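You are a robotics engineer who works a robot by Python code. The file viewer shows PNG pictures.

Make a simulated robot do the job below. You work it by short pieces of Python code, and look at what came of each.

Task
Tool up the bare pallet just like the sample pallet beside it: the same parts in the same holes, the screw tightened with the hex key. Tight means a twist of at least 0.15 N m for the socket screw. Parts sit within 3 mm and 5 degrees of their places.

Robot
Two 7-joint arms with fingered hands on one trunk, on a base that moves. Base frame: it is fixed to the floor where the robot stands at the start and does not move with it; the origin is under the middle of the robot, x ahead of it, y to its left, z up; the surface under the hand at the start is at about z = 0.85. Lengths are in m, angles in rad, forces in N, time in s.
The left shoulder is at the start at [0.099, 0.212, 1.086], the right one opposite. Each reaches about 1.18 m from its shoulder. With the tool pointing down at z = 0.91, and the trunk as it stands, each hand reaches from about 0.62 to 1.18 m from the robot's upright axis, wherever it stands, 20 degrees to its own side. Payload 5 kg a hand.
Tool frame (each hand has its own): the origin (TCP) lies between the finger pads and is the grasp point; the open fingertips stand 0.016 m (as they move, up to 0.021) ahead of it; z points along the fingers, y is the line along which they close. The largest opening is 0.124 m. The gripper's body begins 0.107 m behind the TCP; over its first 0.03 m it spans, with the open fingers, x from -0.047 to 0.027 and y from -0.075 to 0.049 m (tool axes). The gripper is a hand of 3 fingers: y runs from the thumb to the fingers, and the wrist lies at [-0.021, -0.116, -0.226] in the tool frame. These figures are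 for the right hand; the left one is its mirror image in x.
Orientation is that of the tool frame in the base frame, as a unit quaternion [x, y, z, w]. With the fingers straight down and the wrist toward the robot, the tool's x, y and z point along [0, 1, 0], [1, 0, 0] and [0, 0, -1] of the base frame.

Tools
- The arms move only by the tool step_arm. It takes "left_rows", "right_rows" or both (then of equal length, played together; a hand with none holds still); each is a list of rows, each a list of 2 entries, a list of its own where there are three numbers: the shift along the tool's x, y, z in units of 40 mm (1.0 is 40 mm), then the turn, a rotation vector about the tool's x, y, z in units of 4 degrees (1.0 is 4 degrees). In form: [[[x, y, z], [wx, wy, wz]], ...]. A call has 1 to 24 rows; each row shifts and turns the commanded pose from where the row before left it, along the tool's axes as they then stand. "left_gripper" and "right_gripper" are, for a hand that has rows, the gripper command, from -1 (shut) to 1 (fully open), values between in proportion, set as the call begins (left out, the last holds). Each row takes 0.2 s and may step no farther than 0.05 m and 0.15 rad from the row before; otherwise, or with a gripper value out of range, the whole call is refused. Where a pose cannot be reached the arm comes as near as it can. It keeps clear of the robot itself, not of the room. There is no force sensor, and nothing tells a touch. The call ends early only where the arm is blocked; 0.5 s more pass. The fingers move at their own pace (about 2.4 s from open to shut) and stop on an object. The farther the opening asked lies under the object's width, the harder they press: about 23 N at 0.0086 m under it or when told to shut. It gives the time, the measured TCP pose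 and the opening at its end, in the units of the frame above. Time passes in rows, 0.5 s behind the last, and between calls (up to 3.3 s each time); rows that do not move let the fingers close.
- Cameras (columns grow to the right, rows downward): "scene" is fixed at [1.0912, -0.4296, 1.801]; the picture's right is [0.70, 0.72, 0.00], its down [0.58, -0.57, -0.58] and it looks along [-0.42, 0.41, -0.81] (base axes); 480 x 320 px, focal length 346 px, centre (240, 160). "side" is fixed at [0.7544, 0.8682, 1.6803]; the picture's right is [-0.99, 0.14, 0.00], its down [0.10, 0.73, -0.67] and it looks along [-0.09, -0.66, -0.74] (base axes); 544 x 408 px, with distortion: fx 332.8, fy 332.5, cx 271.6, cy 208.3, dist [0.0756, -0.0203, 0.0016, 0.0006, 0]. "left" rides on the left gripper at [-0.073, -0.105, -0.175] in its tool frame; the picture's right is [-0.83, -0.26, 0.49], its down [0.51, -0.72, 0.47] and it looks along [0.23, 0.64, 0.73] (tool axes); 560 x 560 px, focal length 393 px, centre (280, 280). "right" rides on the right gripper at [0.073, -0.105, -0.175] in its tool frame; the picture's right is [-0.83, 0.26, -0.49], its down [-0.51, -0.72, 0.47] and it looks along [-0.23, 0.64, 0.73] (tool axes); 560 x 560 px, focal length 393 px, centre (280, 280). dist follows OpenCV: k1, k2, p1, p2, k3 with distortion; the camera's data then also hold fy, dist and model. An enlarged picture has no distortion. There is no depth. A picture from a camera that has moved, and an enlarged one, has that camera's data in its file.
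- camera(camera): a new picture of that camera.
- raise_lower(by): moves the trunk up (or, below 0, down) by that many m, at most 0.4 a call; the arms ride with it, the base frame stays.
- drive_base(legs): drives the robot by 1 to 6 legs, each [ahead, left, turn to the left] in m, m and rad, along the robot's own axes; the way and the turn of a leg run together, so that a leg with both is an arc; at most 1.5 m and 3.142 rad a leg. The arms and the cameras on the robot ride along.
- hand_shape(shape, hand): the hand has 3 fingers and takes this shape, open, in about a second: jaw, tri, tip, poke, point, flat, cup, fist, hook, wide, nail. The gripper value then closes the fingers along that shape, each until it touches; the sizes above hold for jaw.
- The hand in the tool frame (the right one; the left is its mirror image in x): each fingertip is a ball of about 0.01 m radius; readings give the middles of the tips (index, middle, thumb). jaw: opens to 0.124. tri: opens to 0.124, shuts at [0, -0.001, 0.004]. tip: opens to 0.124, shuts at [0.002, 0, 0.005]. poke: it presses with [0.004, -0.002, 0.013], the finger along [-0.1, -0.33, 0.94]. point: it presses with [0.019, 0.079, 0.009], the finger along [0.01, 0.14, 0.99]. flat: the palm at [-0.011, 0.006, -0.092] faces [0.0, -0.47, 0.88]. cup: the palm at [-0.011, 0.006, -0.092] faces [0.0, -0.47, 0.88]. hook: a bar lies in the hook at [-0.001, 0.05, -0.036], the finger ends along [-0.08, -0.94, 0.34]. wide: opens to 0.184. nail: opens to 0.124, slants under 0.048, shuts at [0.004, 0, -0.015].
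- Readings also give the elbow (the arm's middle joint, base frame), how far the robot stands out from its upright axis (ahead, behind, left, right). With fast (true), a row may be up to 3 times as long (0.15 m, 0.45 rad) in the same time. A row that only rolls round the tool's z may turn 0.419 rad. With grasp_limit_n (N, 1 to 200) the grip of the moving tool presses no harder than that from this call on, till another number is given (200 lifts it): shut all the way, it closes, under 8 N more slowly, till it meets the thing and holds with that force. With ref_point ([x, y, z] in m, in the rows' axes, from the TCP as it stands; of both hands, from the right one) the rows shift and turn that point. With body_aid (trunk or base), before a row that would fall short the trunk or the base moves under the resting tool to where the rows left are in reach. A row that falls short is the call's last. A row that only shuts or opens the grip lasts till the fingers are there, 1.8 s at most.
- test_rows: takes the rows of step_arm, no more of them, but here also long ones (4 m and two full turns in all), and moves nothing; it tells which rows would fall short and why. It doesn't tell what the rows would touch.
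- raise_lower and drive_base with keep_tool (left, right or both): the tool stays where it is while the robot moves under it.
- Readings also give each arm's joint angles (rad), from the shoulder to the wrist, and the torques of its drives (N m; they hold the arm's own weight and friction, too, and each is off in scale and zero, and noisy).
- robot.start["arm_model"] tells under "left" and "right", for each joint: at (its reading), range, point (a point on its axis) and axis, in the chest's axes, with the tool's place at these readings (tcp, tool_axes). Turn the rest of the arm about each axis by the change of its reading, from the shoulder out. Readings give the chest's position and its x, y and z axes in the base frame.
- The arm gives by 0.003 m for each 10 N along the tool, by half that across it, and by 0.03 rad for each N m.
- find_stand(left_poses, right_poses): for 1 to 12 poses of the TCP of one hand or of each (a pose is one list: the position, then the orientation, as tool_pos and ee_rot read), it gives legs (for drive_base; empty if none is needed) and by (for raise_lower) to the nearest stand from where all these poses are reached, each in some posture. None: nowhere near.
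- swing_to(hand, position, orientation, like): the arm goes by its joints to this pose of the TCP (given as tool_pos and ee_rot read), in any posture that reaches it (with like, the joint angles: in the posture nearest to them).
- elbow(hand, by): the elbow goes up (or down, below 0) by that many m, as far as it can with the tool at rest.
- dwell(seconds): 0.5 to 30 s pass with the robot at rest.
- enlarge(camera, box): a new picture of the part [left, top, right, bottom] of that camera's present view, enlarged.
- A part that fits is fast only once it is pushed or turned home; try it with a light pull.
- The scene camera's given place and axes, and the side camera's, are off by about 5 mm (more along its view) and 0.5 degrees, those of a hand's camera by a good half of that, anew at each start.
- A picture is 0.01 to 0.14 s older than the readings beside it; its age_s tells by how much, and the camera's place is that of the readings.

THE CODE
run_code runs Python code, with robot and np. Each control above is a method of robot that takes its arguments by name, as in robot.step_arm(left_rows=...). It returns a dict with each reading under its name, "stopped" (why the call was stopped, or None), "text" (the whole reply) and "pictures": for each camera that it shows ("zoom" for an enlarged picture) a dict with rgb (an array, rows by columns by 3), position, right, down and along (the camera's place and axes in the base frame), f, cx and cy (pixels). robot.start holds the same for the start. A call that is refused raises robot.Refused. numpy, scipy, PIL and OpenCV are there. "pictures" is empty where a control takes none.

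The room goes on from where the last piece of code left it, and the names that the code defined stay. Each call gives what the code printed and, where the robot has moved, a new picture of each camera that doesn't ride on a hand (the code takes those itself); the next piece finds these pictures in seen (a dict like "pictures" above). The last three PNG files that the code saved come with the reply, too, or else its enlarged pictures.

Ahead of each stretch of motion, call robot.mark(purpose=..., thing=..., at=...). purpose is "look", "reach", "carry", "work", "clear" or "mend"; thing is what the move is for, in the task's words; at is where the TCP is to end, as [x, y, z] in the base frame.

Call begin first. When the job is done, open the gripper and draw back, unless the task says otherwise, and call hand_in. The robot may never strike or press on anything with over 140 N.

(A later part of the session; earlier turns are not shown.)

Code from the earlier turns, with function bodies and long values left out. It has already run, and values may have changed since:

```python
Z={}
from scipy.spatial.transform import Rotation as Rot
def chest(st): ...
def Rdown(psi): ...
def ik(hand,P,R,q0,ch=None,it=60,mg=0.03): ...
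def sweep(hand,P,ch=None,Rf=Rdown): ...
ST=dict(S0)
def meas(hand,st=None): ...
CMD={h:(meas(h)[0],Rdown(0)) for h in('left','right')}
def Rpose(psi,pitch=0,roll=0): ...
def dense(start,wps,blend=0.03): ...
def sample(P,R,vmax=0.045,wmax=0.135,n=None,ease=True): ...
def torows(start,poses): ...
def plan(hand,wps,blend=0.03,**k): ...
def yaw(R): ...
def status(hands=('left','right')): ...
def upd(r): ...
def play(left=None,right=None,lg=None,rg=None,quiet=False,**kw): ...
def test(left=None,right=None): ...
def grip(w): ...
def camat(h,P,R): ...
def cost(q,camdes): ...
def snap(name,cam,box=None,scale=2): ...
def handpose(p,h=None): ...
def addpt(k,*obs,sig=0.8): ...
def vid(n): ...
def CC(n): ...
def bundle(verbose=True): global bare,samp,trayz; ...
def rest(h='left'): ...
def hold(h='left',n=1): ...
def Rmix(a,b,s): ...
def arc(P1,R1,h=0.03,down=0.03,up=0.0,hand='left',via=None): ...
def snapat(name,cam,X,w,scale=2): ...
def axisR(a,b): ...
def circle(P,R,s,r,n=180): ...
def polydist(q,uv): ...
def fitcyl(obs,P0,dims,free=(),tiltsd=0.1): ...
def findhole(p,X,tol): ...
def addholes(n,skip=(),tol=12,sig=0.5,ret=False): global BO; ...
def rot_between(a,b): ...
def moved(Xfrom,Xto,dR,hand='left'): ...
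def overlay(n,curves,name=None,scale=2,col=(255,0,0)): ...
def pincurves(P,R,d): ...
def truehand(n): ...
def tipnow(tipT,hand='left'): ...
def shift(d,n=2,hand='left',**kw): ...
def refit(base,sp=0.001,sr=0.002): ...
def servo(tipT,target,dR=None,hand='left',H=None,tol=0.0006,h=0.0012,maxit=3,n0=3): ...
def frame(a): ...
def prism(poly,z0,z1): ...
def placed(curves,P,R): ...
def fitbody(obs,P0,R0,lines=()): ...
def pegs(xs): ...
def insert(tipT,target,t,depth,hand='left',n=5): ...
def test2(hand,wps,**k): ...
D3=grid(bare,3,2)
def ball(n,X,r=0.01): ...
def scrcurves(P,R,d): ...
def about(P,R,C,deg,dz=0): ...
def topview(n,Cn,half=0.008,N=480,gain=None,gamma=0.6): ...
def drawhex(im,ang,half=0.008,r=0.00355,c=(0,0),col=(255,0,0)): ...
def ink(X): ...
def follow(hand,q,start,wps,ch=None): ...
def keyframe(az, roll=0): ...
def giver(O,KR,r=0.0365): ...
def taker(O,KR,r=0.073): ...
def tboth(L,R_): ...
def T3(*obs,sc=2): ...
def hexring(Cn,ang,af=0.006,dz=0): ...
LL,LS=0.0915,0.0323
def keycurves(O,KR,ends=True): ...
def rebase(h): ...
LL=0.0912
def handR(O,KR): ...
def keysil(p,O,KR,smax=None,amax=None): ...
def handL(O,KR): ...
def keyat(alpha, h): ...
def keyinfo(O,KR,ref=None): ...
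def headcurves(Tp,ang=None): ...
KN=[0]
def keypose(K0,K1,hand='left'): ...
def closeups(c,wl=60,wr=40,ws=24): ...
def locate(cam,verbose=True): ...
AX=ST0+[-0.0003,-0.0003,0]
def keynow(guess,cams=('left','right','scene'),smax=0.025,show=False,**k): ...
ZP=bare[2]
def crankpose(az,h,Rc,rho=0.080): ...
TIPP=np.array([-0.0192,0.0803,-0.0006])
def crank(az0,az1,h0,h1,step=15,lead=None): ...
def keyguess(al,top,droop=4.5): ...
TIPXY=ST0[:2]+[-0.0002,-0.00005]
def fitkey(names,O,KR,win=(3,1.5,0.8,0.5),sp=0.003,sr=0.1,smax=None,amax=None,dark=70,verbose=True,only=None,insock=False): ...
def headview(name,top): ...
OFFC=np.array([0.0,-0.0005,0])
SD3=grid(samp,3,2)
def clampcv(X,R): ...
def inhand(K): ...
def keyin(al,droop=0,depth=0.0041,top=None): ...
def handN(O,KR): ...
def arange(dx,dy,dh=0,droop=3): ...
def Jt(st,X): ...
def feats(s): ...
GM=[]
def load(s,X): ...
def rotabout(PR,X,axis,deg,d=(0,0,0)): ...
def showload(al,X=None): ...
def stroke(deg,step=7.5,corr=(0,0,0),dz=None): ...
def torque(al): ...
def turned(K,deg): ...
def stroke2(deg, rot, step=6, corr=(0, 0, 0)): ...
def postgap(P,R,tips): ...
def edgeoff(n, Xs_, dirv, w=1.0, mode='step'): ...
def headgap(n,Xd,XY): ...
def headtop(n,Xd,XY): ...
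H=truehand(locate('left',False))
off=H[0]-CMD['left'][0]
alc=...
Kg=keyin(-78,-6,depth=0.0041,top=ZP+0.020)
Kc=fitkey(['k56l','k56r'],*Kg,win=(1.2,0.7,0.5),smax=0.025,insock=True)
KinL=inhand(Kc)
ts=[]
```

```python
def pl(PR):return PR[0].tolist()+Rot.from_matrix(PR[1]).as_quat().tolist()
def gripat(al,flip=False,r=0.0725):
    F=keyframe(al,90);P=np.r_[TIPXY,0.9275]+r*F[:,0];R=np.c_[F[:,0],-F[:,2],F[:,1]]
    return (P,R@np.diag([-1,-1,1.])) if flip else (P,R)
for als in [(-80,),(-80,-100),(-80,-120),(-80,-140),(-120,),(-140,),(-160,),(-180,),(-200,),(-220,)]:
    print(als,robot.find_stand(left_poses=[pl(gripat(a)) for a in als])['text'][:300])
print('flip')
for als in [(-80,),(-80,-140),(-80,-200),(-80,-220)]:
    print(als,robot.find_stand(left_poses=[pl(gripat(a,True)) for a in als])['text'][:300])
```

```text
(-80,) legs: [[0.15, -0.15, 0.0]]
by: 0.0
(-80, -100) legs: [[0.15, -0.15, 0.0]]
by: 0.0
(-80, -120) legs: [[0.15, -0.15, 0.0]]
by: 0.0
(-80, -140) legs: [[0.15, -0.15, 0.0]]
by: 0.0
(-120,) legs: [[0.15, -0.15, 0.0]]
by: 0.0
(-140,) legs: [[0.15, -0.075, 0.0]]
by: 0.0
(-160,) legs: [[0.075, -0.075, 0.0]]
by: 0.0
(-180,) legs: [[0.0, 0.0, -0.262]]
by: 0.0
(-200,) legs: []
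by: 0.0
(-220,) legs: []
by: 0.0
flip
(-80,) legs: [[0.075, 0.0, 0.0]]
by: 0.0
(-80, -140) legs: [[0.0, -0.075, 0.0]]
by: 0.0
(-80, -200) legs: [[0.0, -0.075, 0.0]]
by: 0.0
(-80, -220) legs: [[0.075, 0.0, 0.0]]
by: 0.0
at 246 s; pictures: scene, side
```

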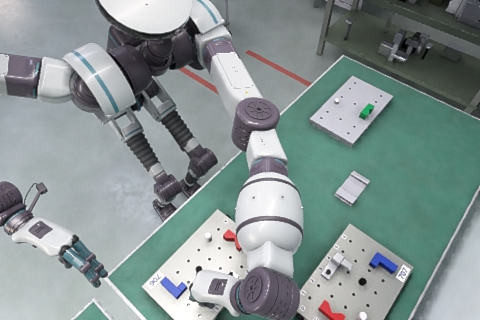

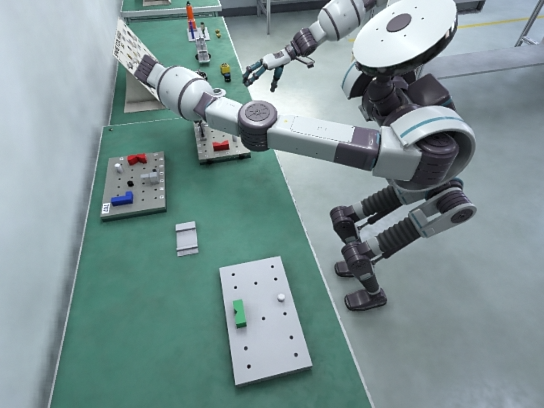

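```python
import types
fs=[k for k,v in globals().items() if isinstance(v,types.FunctionType)];print(fs)
print('OFFC',OFFC,'AX',AX,'TIPP',TIPP,'LL',LL,'LS',LS)
for n in Z:
    if n.startswith('k') and n[1:-1].isdigit() and n[-1] in 'r':
        s=Z[n]['st'];R=Rot.from_quat(s['left_ee_rot']).as_matrix();d=np.array(s['left_tool_pos'])[:2]-TIPXY
        print(n,s['time_s'],s['left_shape'],'r %.0f az %.0f z %.4f psi %.0f'%(np.hypot(*d)*1000,np.degrees(np.arctan2(d[1],d[0])),s['left_tool_pos'][2],yaw(R)),(np.array(s['left_fingertips'])*1000).round().tolist())
```

```text
['save', 'zoom', 'least_squares', 'camR', 'proj', 'ray', 'onz', 'tri', 'hole_center', 'grid', 'pl', 'camof', 'corr', 'fit', 'C', 'T2', 'show', 'inpal', 'chest', 'fk', 'Rdown', 'ik', 'sweep', 'meas', 'Rpose', 'dense', 'sample', 'torows', 'plan', 'yaw', 'status', 'upd', 'play', 'test', 'grip', 'camat', 'cost', 'snap', 'CC', 'handpose', 'addpt', 'vid', 'addholes', 'bundle', 'rest', 'rebase', 'hold', 'Rmix', 'arc', 'snapat', 'axisR', 'circle', 'polydist', 'fitcyl', 'findhole', 'rot_between', 'moved', 'overlay', 'pincurves', 'locate', 'truehand', 'tipnow', 'shift', 'refit', '_loc', 'servo', 'frame', 'prism', 'placed', 'fitbody', 'pegs', 'insert', 'test2', 'ball', 'scrcurves', 'about', 'topview', 'drawhex', 'ink', 'follow', 'keyframe', 'giver', 'taker', 'f', 'tboth', 'T3', 'hexring', 'keycurves', 'handR', 'map_coordinates', 'gaussian_filter', 'keysil', 'fitkey', 'handL', 'keyat', 'keyinfo', 'headcurves', 'keynow', 'keypose', 'closeups', 'crankpose', 'crank', 'keyguess', 'headview', 'clampcv', 'inhand', 'keyin', 'handN', 'arange', 'Jt', 'feats', 'load', 'rotabout', 'showload', 'stroke', 'torque', 'turned', 'stroke2', 'postgap', 'edgeoff', 'headgap', 'headtop', 'gripat']
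OFFC [ 0.     -0.0005  0.    ] AX [ 0.8748 -0.2543  0.9018] TIPP [-0.0192  0.0803 -0.0006] LL 0.0912 LS 0.0323
k1r 161.4 jaw r 70 az 128 z 0.9398 psi 44 [[-9.0, 7.0, 6.0], [16.0, 8.0, 5.0], [-0.0, -13.0, 3.0]]
k2r 161.4 jaw r 70 az 128 z 0.9398 psi 44 [[-9.0, 7.0, 6.0], [16.0, 8.0, 5.0], [-0.0, -13.0, 3.0]]
k3r 161.9 jaw r 69 az 127 z 0.9386 psi 44 [[-9.0, 7.0, 6.0], [16.0, 8.0, 5.0], [-0.0, -13.0, 3.0]]
k4r 162.4 jaw r 70 az 129 z 0.9402 psi 44 [[-9.0, 7.0, 6.0], [16.0, 8.0, 5.0], [-0.0, -13.0, 3.0]]
k5r 163.4 jaw r 70 az 130 z 0.9364 psi 44 [[-9.0, 7.0, 6.0], [16.0, 8.0, 5.0], [-0.0, -13.0, 3.0]]
k6r 164.0 jaw r 70 az 129 z 0.9358 psi 44 [[-9.0, 7.0, 6.0], [16.0, 8.0, 5.0], [-0.0, -13.0, 3.0]]
k7r 164.7 jaw r 70 az 128 z 0.9353 psi 44 [[-9.0, 7.0, 6.0], [16.0, 8.0, 5.0], [-0.0, -13.0, 3.0]]
k8r 165.4 jaw r 71 az 129 z 0.9325 psi 44 [[-9.0, 7.0, 6.0], [16.0, 8.0, 5.0], [-0.0, -13.0, 3.0]]
k9r 166.4 jaw r 70 az 120 z 0.9328 psi 33 [[-9.0, 7.0, 6.0], [16.0, 8.0, 5.0], [-0.0, -13.0, 3.0]]
k10r 166.4 jaw r 70 az 120 z 0.9328 psi 33 [[-9.0, 7.0, 6.0], [16.0, 8.0, 5.0], [-0.0, -13.0, 3.0]]
k11r 167.8 jaw r 70 az 119 z 0.9324 psi 33 [[-8.0, 17.0, 6.0], [17.0, 16.0, 5.0], [-0.0, -18.0, 3.0]]
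k12r 168.6 jaw r 70 az 119 z 0.9324 psi 33 [[-9.0, 24.0, 5.0], [17.0, 24.0, 6.0], [-0.0, -25.0, 4.0]]
k13r 172.0 point r 150 az 159 z 0.9808 psi 10 [[-19.0, 80.0, -1.0], [14.0, -10.0, -62.0], [-25.0, 40.0, -32.0]]
k14r 176.5 point r 29 az -105 z 0.9333 psi 10 [[-19.0, 77.0, 1.0], [15.0, -9.0, -70.0], [-23.0, 37.0, -31.0]]
k15r 176.5 point r 29 az -105 z 0.9333 psi 10 [[-19.0, 77.0, 1.0], [15.0, -9.0, -70.0], [-23.0, 37.0, -31.0]]
k16r 181.8 point r 30 az -106 z 0.9353 psi 10 [[-19.0, 77.0, 1.0], [15.0, -9.0, -70.0], [-23.0, 37.0, -31.0]]
k17r 185.8 point r 95 az 124 z 0.9333 psi 10 [[-19.0, 77.0, 1.0], [15.0, -9.0, -70.0], [-23.0, 37.0, -31.0]]
k18r 189.9 point r 159 az 169 z 0.9345 psi 10 [[-19.0, 77.0, 1.0], [15.0, -9.0, -70.0], [-23.0, 37.0, -31.0]]
k19r 192.3 point r 39 az 101 z 0.9324 psi 10 [[-19.0, 77.0, 1.0], [15.0, -9.0, -70.0], [-23.0, 37.0, -31.0]]
k20r 196.8 jaw r 74 az 18 z 0.9702 psi -73 [[-9.0, 71.0, 3.0], [15.0, 61.0, 5.0], [-2.0, -67.0, 4.0]]
k21r 199.2 jaw r 76 az 19 z 0.9243 psi -69 [[-9.0, 20.0, 5.0], [16.0, 21.0, 5.0], [0.0, -24.0, 3.0]]
k22r 200.3 jaw r 75 az 19 z 0.9228 psi -69 [[-10.0, 8.0, 7.0], [16.0, 7.0, 5.0], [0.0, -16.0, 4.0]]
k23r 201.8 jaw r 70 az 8 z 0.9284 psi -82 [[-8.0, 7.0, 5.0], [16.0, 8.0, 3.0], [-1.0, -13.0, 3.0]]
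k24r 203.2 jaw r 68 az 12 z 0.9355 psi -76 [[-8.0, 8.0, 5.0], [16.0, 6.0, 4.0], [-1.0, -13.0, 3.0]]
k25r 204.1 jaw r 69 az 13 z 0.9340 psi -76 [[-9.0, 8.0, 5.0], [15.0, 7.0, 4.0], [0.0, -13.0, 3.0]]
k26r 204.9 jaw r 72 az 13 z 0.9259 psi -76 [[-9.0, 7.0, 5.0], [15.0, 9.0, 5.0], [0.0, -13.0, 3.0]]
k27r 206.6 jaw r 71 az 14 z 0.9233 psi -76 [[-9.0, 26.0, 5.0], [15.0, 26.0, 5.0], [-1.0, -27.0, 4.0]]
k28r 211.6 jaw r 72 az 12 z 0.9243 psi -76 [[-9.0, 26.0, 5.0], [15.0, 26.0, 5.0], [-1.0, -27.0, 4.0]]
k29r 212.9 jaw r 73 az 11 z 0.9248 psi -76 [[-8.0, 16.0, 5.0], [15.0, 18.0, 4.0], [0.0, -16.0, 3.0]]
k30r 216.5 jaw r 73 az 11 z 0.9249 psi -76 [[-9.0, 9.0, 6.0], [16.0, 8.0, 5.0], [0.0, -12.0, 3.0]]
k31r 217.6 jaw r 74 az 13 z 0.9296 psi -76 [[-8.0, 9.0, 4.0], [15.0, 9.0, 5.0], [-0.0, -10.0, 2.0]]
k32r 221.8 jaw r 72 az 135 z 0.9394 psi 43 [[-7.0, 10.0, 4.0], [16.0, 8.0, 5.0], [-0.0, -10.0, 2.0]]
k33r 222.9 jaw r 68 az 133 z 0.9354 psi 39 [[-7.0, 9.0, 4.0], [16.0, 8.0, 5.0], [-0.0, -12.0, 3.0]]
k34r 224.0 jaw r 68 az 132 z 0.9282 psi 39 [[-7.0, 9.0, 4.0], [16.0, 8.0, 5.0], [-0.0, -12.0, 3.0]]
k35r 225.2 jaw r 69 az 132 z 0.9322 psi 40 [[-7.0, 9.0, 4.0], [16.0, 8.0, 5.0], [-0.0, -12.0, 3.0]]
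k36r 225.9 jaw r 67 az 132 z 0.9303 psi 40 [[-9.0, 9.0, 4.0], [16.0, 8.0, 5.0], [-0.0, -12.0, 3.0]]
k37r 226.4 jaw r 69 az 133 z 0.9291 psi 40 [[-10.0, 9.0, 4.0], [16.0, 8.0, 5.0], [-0.0, -12.0, 3.0]]
k38r 228.6 jaw r 68 az 72 z 0.9304 psi -20 [[-11.0, 10.0, 4.0], [16.0, 8.0, 5.0], [-0.0, -12.0, 3.0]]
k39r 228.6 jaw r 68 az 72 z 0.9304 psi -20 [[-11.0, 10.0, 4.0], [16.0, 8.0, 5.0], [-0.0, -12.0, 3.0]]
k40r 230.3 jaw r 71 az 41 z 0.9296 psi -50 [[-8.0, 9.0, 4.0], [16.0, 8.0, 5.0], [1.0, -12.0, 4.0]]
k41r 231.3 jaw r 69 az 33 z 0.9294 psi -59 [[-8.0, 9.0, 4.0], [16.0, 8.0, 5.0], [1.0, -12.0, 4.0]]
k42r 232.1 jaw r 69 az 24 z 0.9294 psi -68 [[-8.0, 9.0, 4.0], [16.0, 8.0, 5.0], [1.0, -12.0, 4.0]]
k43r 233.0 jaw r 70 az 14 z 0.9298 psi -77 [[-8.0, 9.0, 4.0], [16.0, 8.0, 5.0], [1.0, -12.0, 4.0]]
k44r 233.8 jaw r 70 az 6 z 0.9301 psi -87 [[-8.0, 9.0, 4.0], [16.0, 8.0, 5.0], [1.0, -12.0, 4.0]]
k45r 234.6 jaw r 71 az -4 z 0.9285 psi -95 [[-8.0, 9.0, 4.0], [16.0, 8.0, 5.0], [1.0, -12.0, 4.0]]
k46r 236.5 jaw r 72 az -3 z 0.9237 psi -95 [[-8.0, 14.0, 5.0], [15.0, 16.0, 5.0], [0.0, -16.0, 3.0]]
k47r 238.4 jaw r 72 az -4 z 0.9233 psi -95 [[-7.0, 7.0, 5.0], [15.0, 4.0, 3.0], [-0.0, -4.0, 1.0]]
k48r 239.3 jaw r 71 az -12 z 0.9238 psi -103 [[-7.0, 7.0, 5.0], [15.0, 4.0, 3.0], [-0.0, -4.0, 1.0]]
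k49r 240.1 jaw r 71 az -21 z 0.9227 psi -111 [[-7.0, 7.0, 5.0], [15.0, 4.0, 3.0], [-0.0, -4.0, 1.0]]
k50r 241.0 jaw r 71 az -30 z 0.9219 psi -119 [[-7.0, 7.0, 5.0], [15.0, 4.0, 3.0], [-0.0, -4.0, 1.0]]
k51r 241.8 jaw r 70 az -37 z 0.9225 psi -126 [[-7.0, 7.0, 5.0], [15.0, 4.0, 3.0], [-0.0, -4.0, 1.0]]
k52r 242.6 jaw r 71 az -44 z 0.9216 psi -132 [[-7.0, 7.0, 5.0], [15.0, 4.0, 3.0], [-0.0, -4.0, 1.0]]
k53r 243.3 jaw r 72 az -52 z 0.9231 psi -137 [[-7.0, 7.0, 5.0], [15.0, 4.0, 3.0], [-0.0, -4.0, 1.0]]
k54r 244.1 jaw r 74 az -59 z 0.9214 psi -141 [[-8.0, 6.0, 4.0], [15.0, 4.0, 3.0], [0.0, -4.0, 1.0]]
k55r 245.1 jaw r 74 az -67 z 0.9210 psi -145 [[-8.0, 8.0, 4.0], [14.0, 5.0, 3.0], [-1.0, -5.0, 1.0]]
k56r 245.9 jaw r 74 az -75 z 0.9208 psi -149 [[-8.0, 6.0, 3.0], [14.0, 5.0, 3.0], [0.0, -6.0, 2.0]]
at 246 s; pictures: none, as the robot has not moved
```

```python
THB=np.array([0.0,-0.072,0.002])
def Rpsi(psi,tilt=0):
    y=np.array([np.cos(np.radians(psi)),np.sin(np.radians(psi)),0]);z=np.array([0,0,-1.]);R=np.c_[np.cross(y,z),y,z]
    return R@Rot.from_rotvec([-np.radians(tilt),0,0]).as_matrix()
def thumbat(az,psi,z=0.919,rho=0.081,tilt=7):
    R=Rpsi(psi,tilt);return np.r_[TIPXY+rho*np.array([np.cos(np.radians(az)),np.sin(np.radians(az))]),z]-R@THB,R
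print(yaw(Rpsi(30)),(thumbat(-60,0)[1]@[0,0.143,0]))
P,R=CMD['left']
for p0,p1 in [(-70,60),(-50,60),(-30,60),(-10,60)]:
    ps=[(P+[0,0,0.03],R)]+[thumbat(-60,-149+(p0+149)*u,z=0.95) for u in(0.34,0.67,1)]+[thumbat(a,p0+(p1-p0)*(a+60)/-140) for a in range(-60,-201,-10)]
    print(p0,p1,robot.test_rows(left_rows=torows(CMD['left'],ps))['text'][:420])
    q=np.array(ST['left_joint angles']);st=CMD['left']
    for i,w in enumerate(ps):
        q,e=follow('left',q,st,[w],chest(ST));st=w
        if i in(3,8,12,15,18):print('  ',i,q.round(2),round(e,4))
```

```text
29.999999999999996 [0.1419 0.     0.0174]
-70 60 every row is in reach
left fingertips at the last pose, as now bent (base frame): [[0.843, -0.164, 0.928], [0.823, -0.153, 0.929], [0.83, -0.17, 0.928]]
   3 [ 2.37 -0.06 -1.64  1.12  1.79 -0.81 -0.06] 0.0
   8 [ 2.59 -0.1  -1.95  1.38  1.32 -0.8   1.16] 0.0
   12 [ 2.71 -0.14 -2.    1.54  1.32 -1.23  1.84] 0.0
   15 [ 2.75 -0.14 -2.02  1.59  1.5  -1.52  2.2 ] 0.0
   18 [ 2.75 -0.13 -2.05  1.56  1.73 -1.73  2.53] 0.0
-50 60 every row is in reach
left fingertips at the last pose, as now bent (base frame): [[0.843, -0.164, 0.928], [0.823, -0.153, 0.929], [0.83, -0.17, 0.928]]
   3 [ 2.49 -0.07 -1.81  1.19  1.59 -0.73  0.51] 0.0
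   8 [ 2.64 -0.14 -1.99  1.39  1.3  -0.94  1.42] 0.0
   12 [ 2.73 -0.17 -2.02  1.52  1.38 -1.31  1.94] 0.0
   15 [ 2.76 -0.16 -2.04  1.57  1.55 -1.54  2.25] 0.0
   18 [ 2.76 -0.14 -2.06  1.56  1.74 -1.72  2.53] 0.0
-30 60 every row is in reach
left fingertips at the last pose, as now bent (base frame): [[0.844, -0.163, 0.928], [0.823, -0.153, 0.929], [0.831, -0.17, 0.928]]
   3 [ 2.59 -0.11 -1.94  1.23  1.43 -0.82  1.01] 0.0
   8 [ 2.67 -0.18 -2.02  1.37  1.33 -1.09  1.62] 0.0
   12 [ 2.74 -0.2  -2.04  1.49  1.46 -1.39  2.03] 0.0
   15 [ 2.77 -0.18 -2.05  1.55  1.6  -1.57  2.3 ] 0.0
   18 [ 2.77 -0.14 -2.07  1.56  1.75 -1.7   2.52] 0.0
-10 60 every row is in reach
left fingertips at the last pose, as now bent (base frame): [[0.844, -0.163, 0.927], [0.823, -0.153, 0.928], [0.831, -0.17, 0.928]]
   3 [ 2.65 -0.16 -2.01  1.23  1.39 -1.    1.38] 0.0
   8 [ 2.69 -0.23 -2.05  1.33  1.4  -1.24  1.79] 0.0
   12 [ 2.75 -0.23 -2.05  1.46  1.53 -1.47  2.12] 0.0
   15 [ 2.78 -0.19 -2.06  1.54  1.64 -1.6   2.34] 0.0
   18 [ 2.78 -0.15 -2.08  1.56  1.76 -1.69  2.52] 0.0
at 246 s; pictures: scene, side
```

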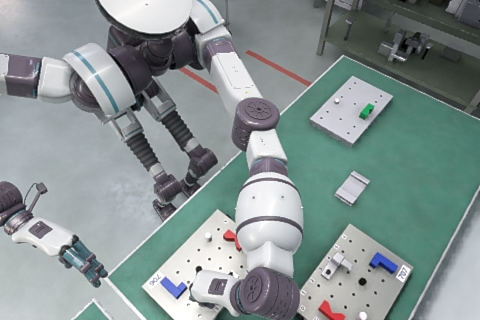

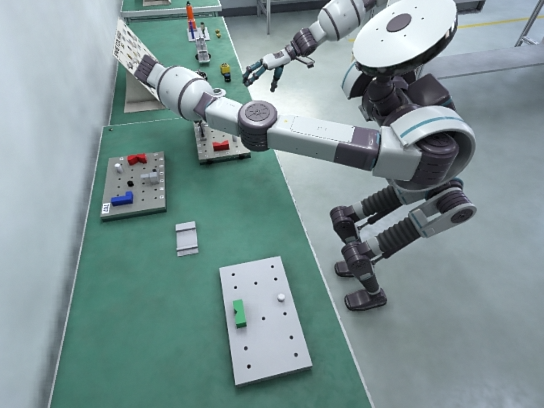

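```python
P,R=CMD['left']
end=thumbat(-57,-42,z=0.934)
robot.mark(purpose='reach',thing='hex key',at=end[0].tolist())
wps=[(P+[0.003,-0.002,0.024],R),(np.array([0.935,-0.352,0.957]),Rpsi(-100,4)),thumbat(-57,-48,z=0.948),end]
ps=hold('left',3)+plan('left',wps,blend=0.015,n=19)
print(max(np.linalg.norm(Rot.from_matrix(a[1].T@b[1]).as_rotvec()) for a,b in zip(ps,ps[1:])))
print(np.round([np.r_[p*1000,yaw(r)] for p,r in ps],0))
print(robot.test_rows(left_rows=torows(CMD['left'],ps))['text'])
```

```text
0.11318860833258715
[[ 894. -325.  919. -149.]
 [ 894. -325.  919. -149.]
 [ 894. -325.  919. -149.]
 [ 896. -326.  932. -149.]
 [ 900. -329.  944. -145.]
 [ 905. -333.  946. -139.]
 [ 910. -336.  948. -132.]
 [ 915. -339.  950. -126.]
 [ 920. -342.  952. -119.]
 [ 925. -346.  953. -113.]
 [ 930. -349.  955. -106.]
 [ 935. -352.  957. -100.]
 [ 939. -355.  957.  -93.]
 [ 943. -358.  957.  -87.]
 [ 947. -361.  958.  -80.]
 [ 951. -364.  958.  -74.]
 [ 955. -366.  958.  -67.]
 [ 959. -369.  958.  -61.]
 [ 963. -372.  959.  -54.]
 [ 967. -374.  957.  -48.]
 [ 971. -371.  949.  -44.]
 [ 972. -370.  945.  -42.]]
every row is in reach
left fingertips at the last pose, as now bent (base frame): [[0.971, -0.38, 0.943], [0.985, -0.363, 0.943], [0.967, -0.366, 0.943]]
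at 246 s; pictures: scene, side
```

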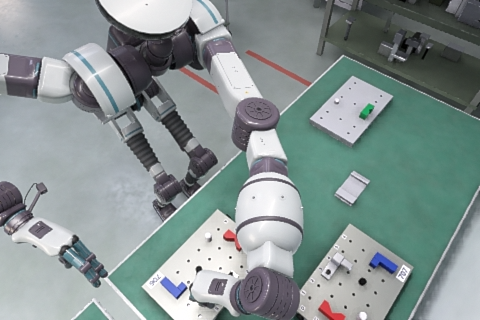

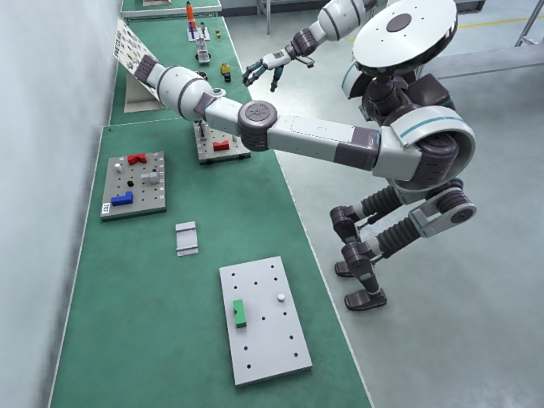

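```python
robot.mark(purpose='reach',thing='hex key',at=end[0].tolist())
play(left=hold('left',1)+ps,lg=1)
Kc=keynow(keyin(-76,3,depth=0.0041,top=ZP+0.020),insock=True,smax=None,show=True)
H=truehand(locate('left',False));print('hand-cmd',((H[0]-CMD['left'][0])*1000).round(1))
def thumbnow():
    H=truehand(locate('left',False));t=H[0]+H[1]@np.array(ST['left_fingertips'][2]);d=t[:2]-TIPXY
    print('thumb r %.1f az %.1f z %.4f'%(np.hypot(*d)*1000,np.degrees(np.arctan2(d[1],d[0])),t[2]),'in hand',ST['left_fingertips'][2],'hand-cmd',((H[0]-CMD['left'][0])*1000).round(1));return t
def twist(al,r=0.080):
    P,R=CMD['left'];f,sd,e=load(ST,P+R@THB);F=keyframe(al,90)
    print('force at thumb a,up,n',np.array([f@F[:,0],f[2],f@F[:,2]]).round(1),'-> twist %.2f Nm'%(-r*f@F[:,2]),'res',e.round(2));return -r*f@F[:,2]
thumbnow();twist(-78)
```

```text
left [ 0.9726 -0.3716  0.9504] psi -41.8 err mm [ 0.6 -2.   5.6] deg [ 0.02 -0.12  0.26] grip 0.1225
   tips [[-7.2, 70.6, 4.1], [16.1, 72.2, 4.3], [0.0, -71.9, 1.8]] q [2.361, -0.051, -1.634, 1.213, 1.283, -0.916, 0.693]
left 1 holes rms 0.37 [ 0.33  0.73 -0.51 -0.77  0.46  0.15]
[('k57l', 38), ('k57r', 133)] med res mm 0.05 shift [-0.31 -1.32 -0.09] rot [ 2.44 -0.52  0.7 ] thin [0.1  0.09 0.15]
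tip-screwtop mm [-0.25 -0.   -8.61] alpha -75.22 droop 5.23 lean(tip toward n) 1.11
left 1 holes rms 0.37 [ 0.33  0.73 -0.51 -0.77  0.46  0.15]
hand-cmd [-0.1 -0.3  4.3]
left 1 holes rms 0.37 [ 0.33  0.73 -0.51 -0.77  0.46  0.15]
thumb r 81.4 az -57.3 z 0.9383 in hand [0.0, -0.0719, 0.0018] hand-cmd [-0.1 -0.3  4.3]
force at thumb a,up,n [ 1.7 -7.5  0.7] -> twist -0.06 Nm res [-5.29 -0.44 -3.27  0.16  0.05 -0.13  0.01]
at 252 s; pictures: scene, side, ol.png, or.png, os.png
```

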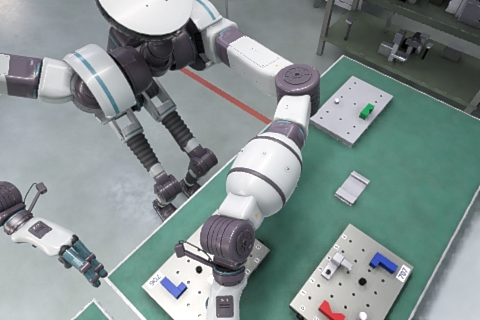

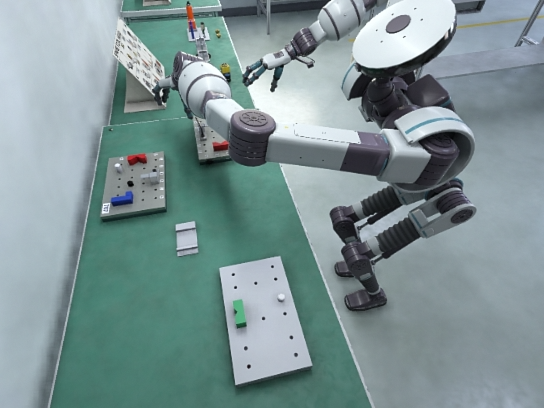

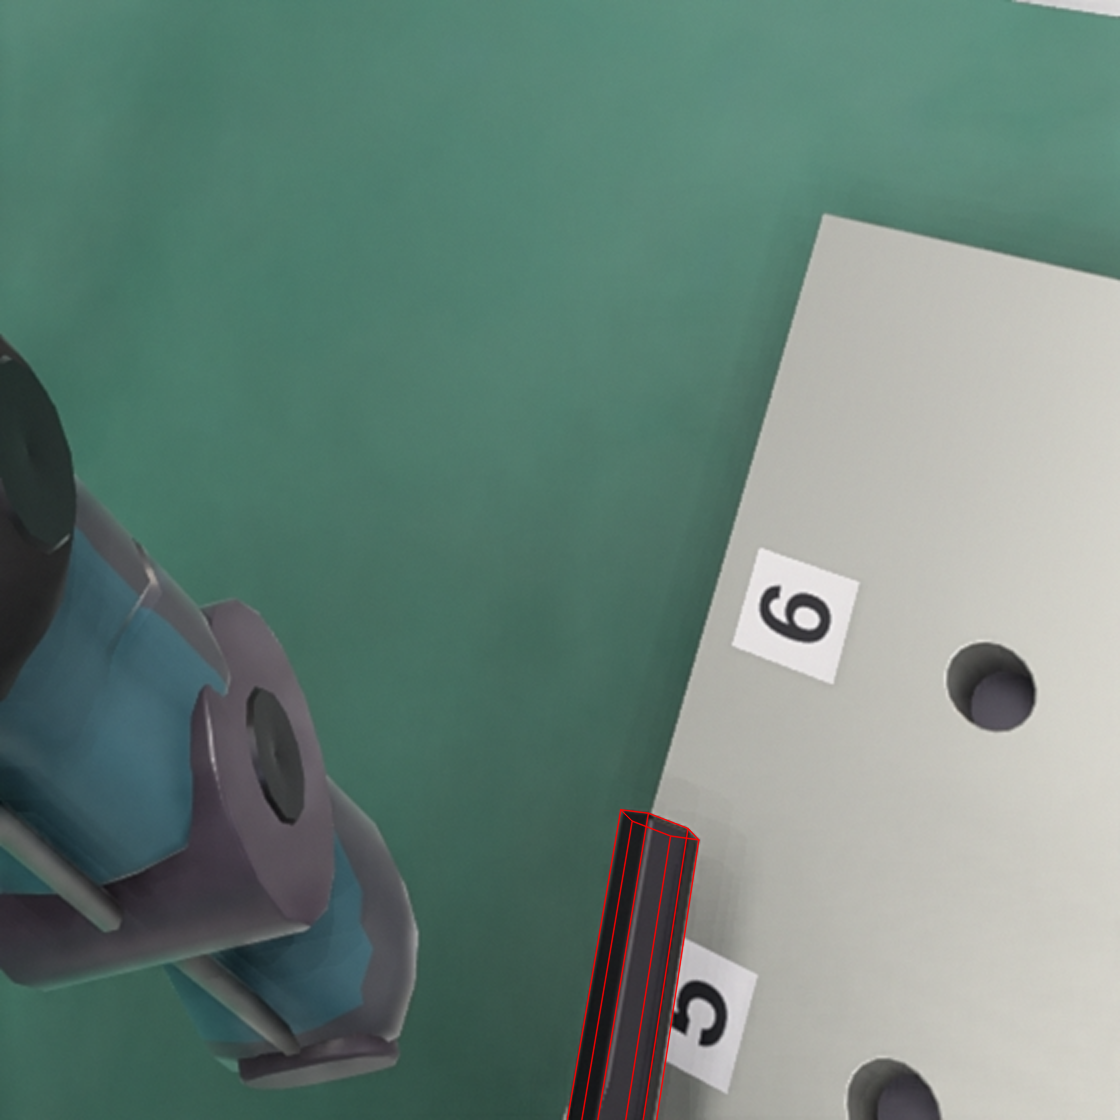

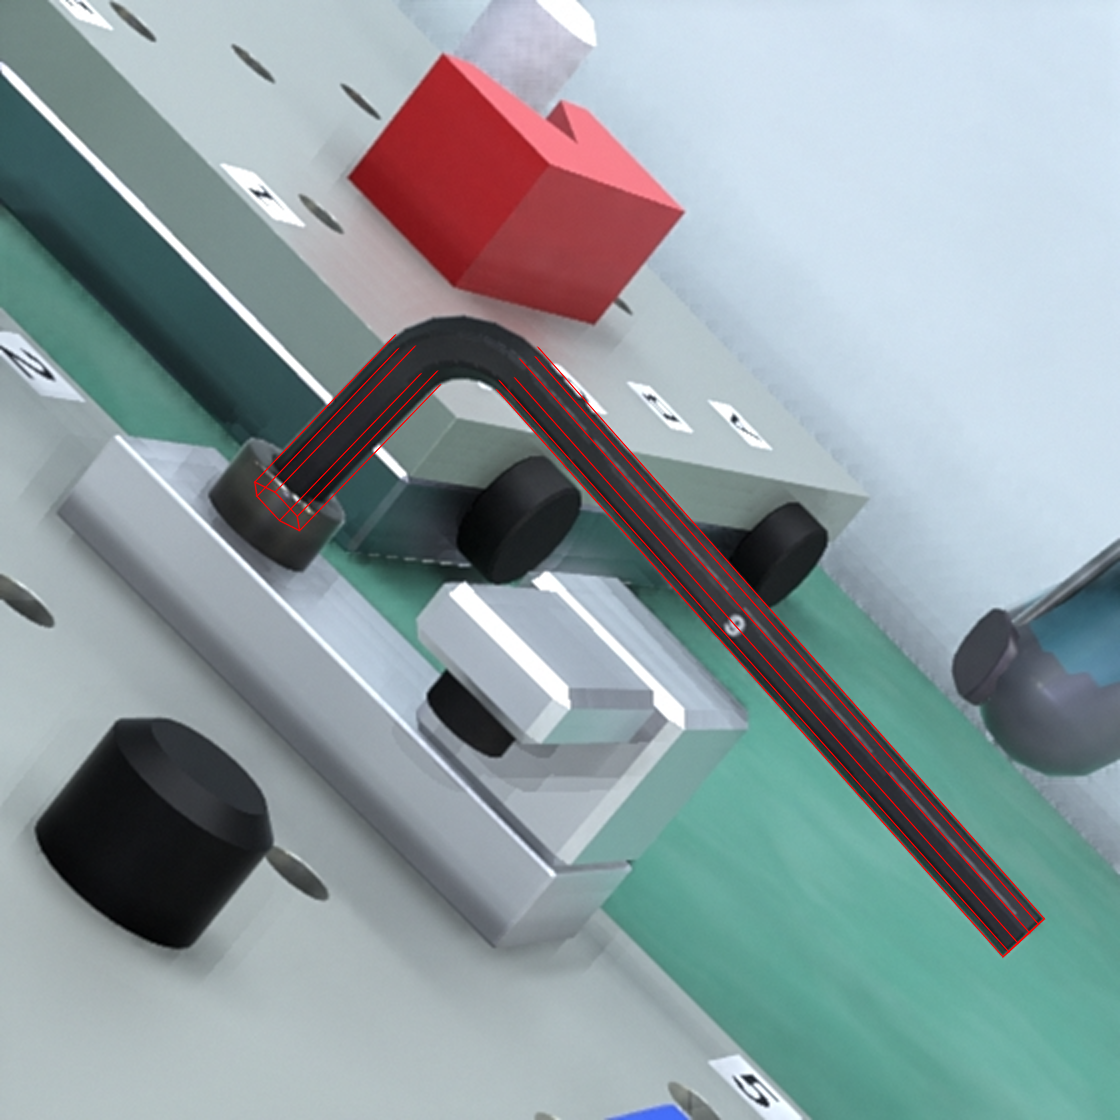

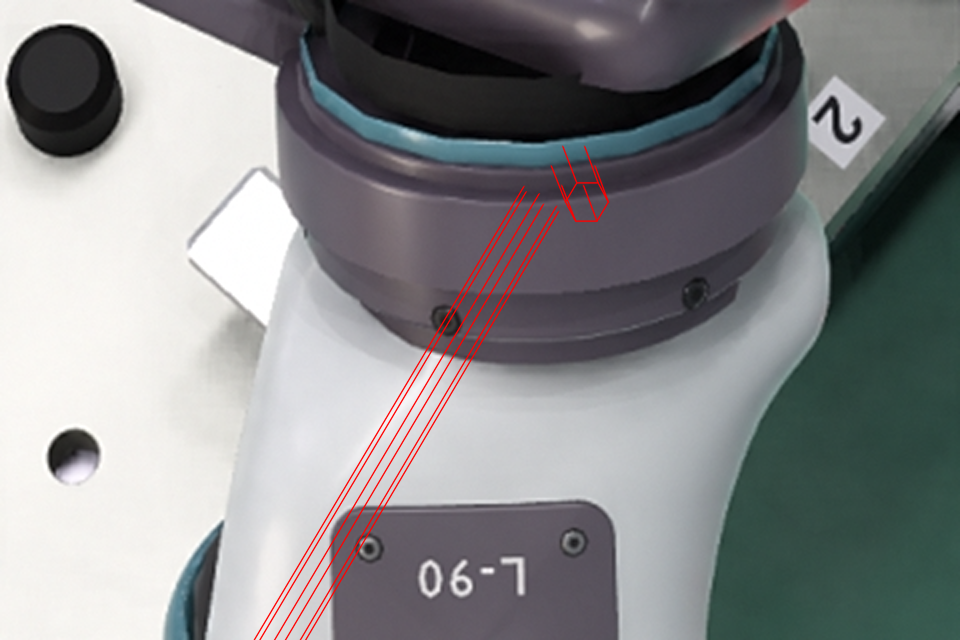

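```python
snap('a','side',[130,40,330,190],2);snap('b','right',None,2);snap('c','left',None,2)
print({k:ST[k] for k in ['time_s','left_tool_pos','left_joint angles','left_joint torques','left_elbow','chest position','chest axes','robot x, y, heading']},CMD['left'][0],rest('left')[0])
```

```text
{'time_s': 252.1, 'left_tool_pos': [0.9726, -0.3716, 0.9504], 'left_joint angles': [2.361, -0.051, -1.634, 1.213, 1.283, -0.916, 0.693], 'left_joint torques': [36.97, 2.59, 13.76, -5.12, -0.51, 0.97, 0.5], 'left_elbow': [0.7092, 0.1481, 1.1585], 'chest position': [0.2241, -0.0001, 1.0968], 'chest axes': [[0.8064, -0.0018, -0.5914], [0.0024, 1.0, 0.0001], [0.5914, -0.0015, 0.8064]], 'robot x, y, heading': [0.1401, 0.0002, -0.001]} [ 0.972  -0.3696  0.9448] [ 0.9727 -0.3706  0.9494]
at 252 s; pictures: a.png, b.png, c.png
```

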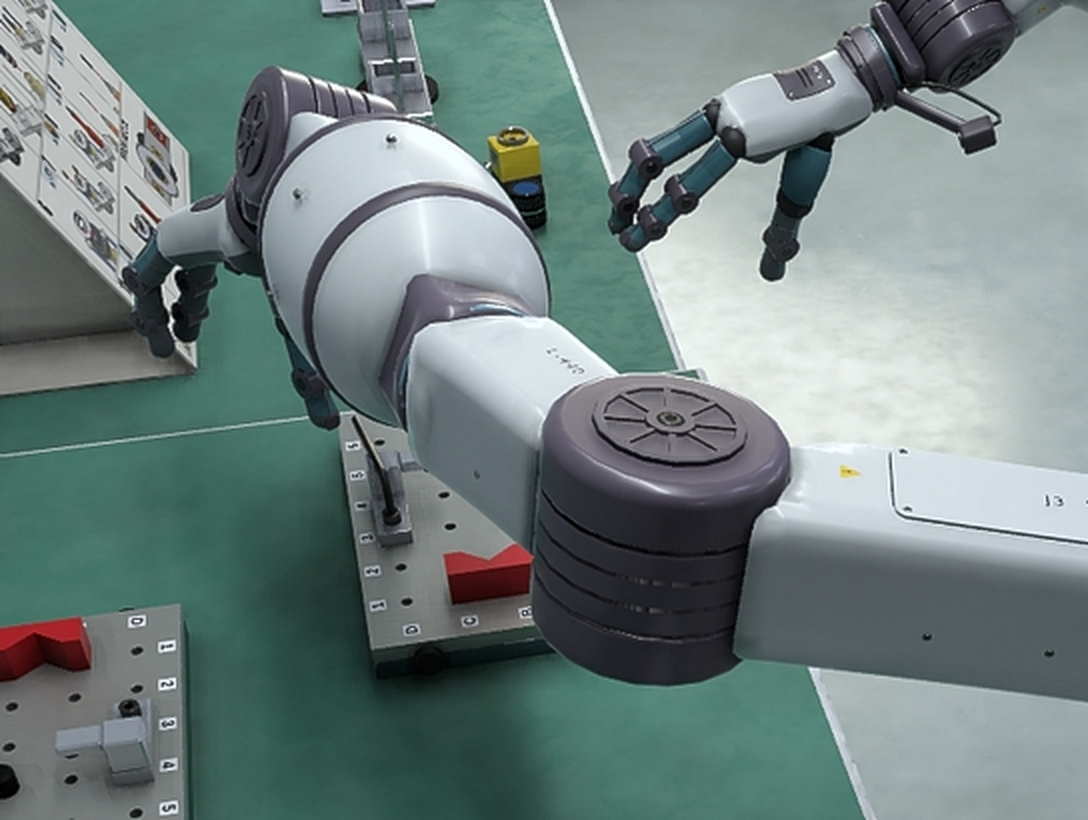

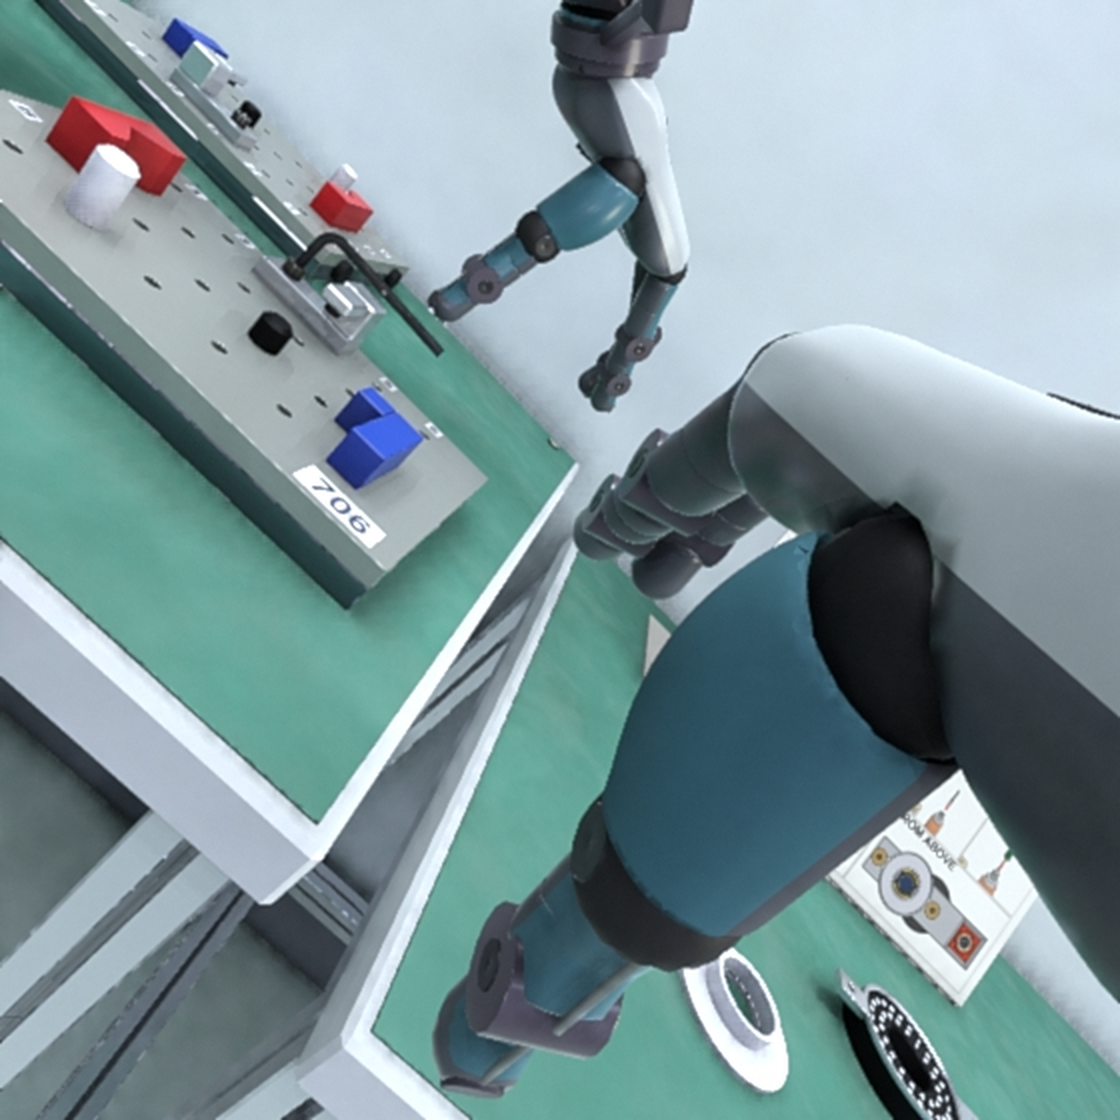

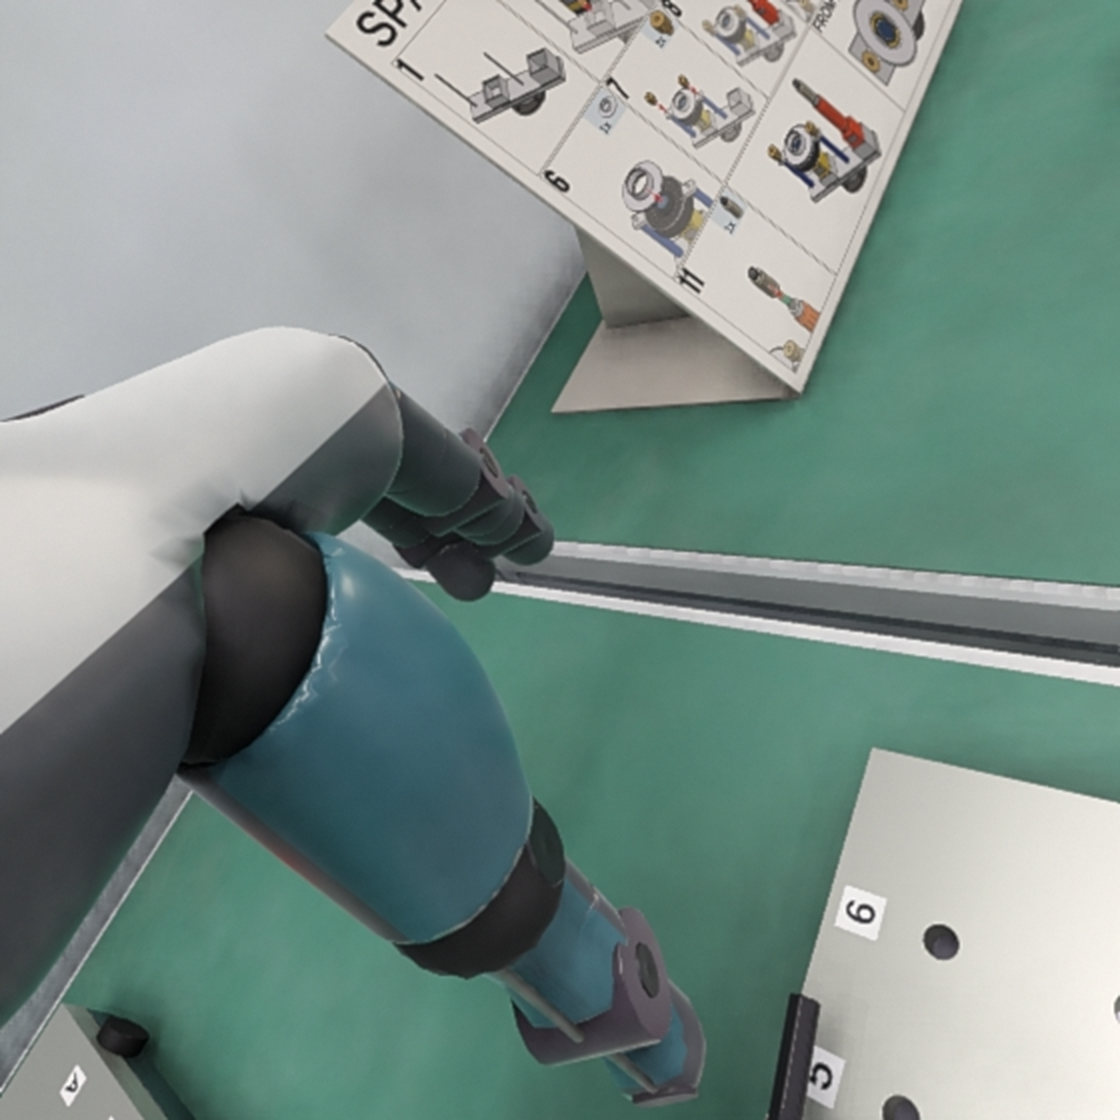

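```python
psiof=lambda az:np.interp(-az,[57,110,150,200],[-42,-25,15,60])
def pushto(az0,az1,z=0.9165,step=7):
    n=max(2,int(np.ceil(abs(az1-az0)/step))+1);v=np.ones(n);v[0]=.5;v[-1]=.5
    return [thumbat(a,psiof(a),z) for a in az0+(az1-az0)*np.cumsum(v)/v.sum()]
ps=[thumbat(-57.5,-42,0.927),thumbat(-59,psiof(-59),0.919),thumbat(-62,psiof(-62),0.9165)]+[thumbat(a,psiof(a)) if 0 else thumbat(a,psiof(a),0.9165) for a in(-66,-71,-77,-83,-86)]
robot.mark(purpose='work',thing='socket screw',at=ps[-1][0].tolist())
play(left=ps);azt=-86
def keyaz(K):return np.degrees(np.arctan2(K[1][1,0],K[1][0,0]))
Kc=keynow(keyin(azt-9,3,depth=0.0041,top=ZP+0.020),insock=True,smax=0.03,cams=('left','right'),show=True)
thumbnow();twist(keyaz(Kc));n='k%dr'%KN[0];headgap(n,D3,TIPXY);headtop(n,D3,TIPXY)
```

```text
left [ 0.9398 -0.374   0.9279] psi -32.6 err mm [-0.7 -0.7  0.6] deg [-0.57 -0.01  0.01] grip 0.1202
   tips [[-7.2, 70.6, 4.1], [16.1, 72.2, 4.3], [0.3, -71.2, 2.6]] q [2.318, -0.051, -1.604, 1.33, 1.079, -1.056, 0.981]
left 2 holes rms 0.46 [-0.46  0.92 -0.81 -0.7  -0.    0.75]
[('k58l', 24), ('k58r', 126)] med res mm 0.05 shift [-0.26  1.98 -0.02] rot [-3.42 -0.22 -0.88] thin [0.24 0.14]
tip-screwtop mm [-0.32 -0.01 -8.68] alpha -95.87 droop -0.39 lean(tip toward n) 0.55
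left 2 holes rms 0.46 [-0.46  0.93 -0.81 -0.69  0.    0.76]
thumb r 80.3 az -85.2 z 0.9180 in hand [0.0003, -0.0712, 0.0026] hand-cmd [0.1 1.  2.2]
force at thumb a,up,n [-0.7  1.8 -2.4] -> twist 0.19 Nm res [ 1.1  -1.19  0.73  1.01  0.36 -0.09 -0.06]
k58r head 0.110(0.03) front 0.080(0.03) back -0.150(0.28) foot 0.581(0.10)  head-front 0.030 head-back 0.260
k58r left 0.199(0.06) right 0.070(0.05)  l-back 0.349 r-back 0.220
at 255 s; pictures: scene, side, ol.png, or.png
```

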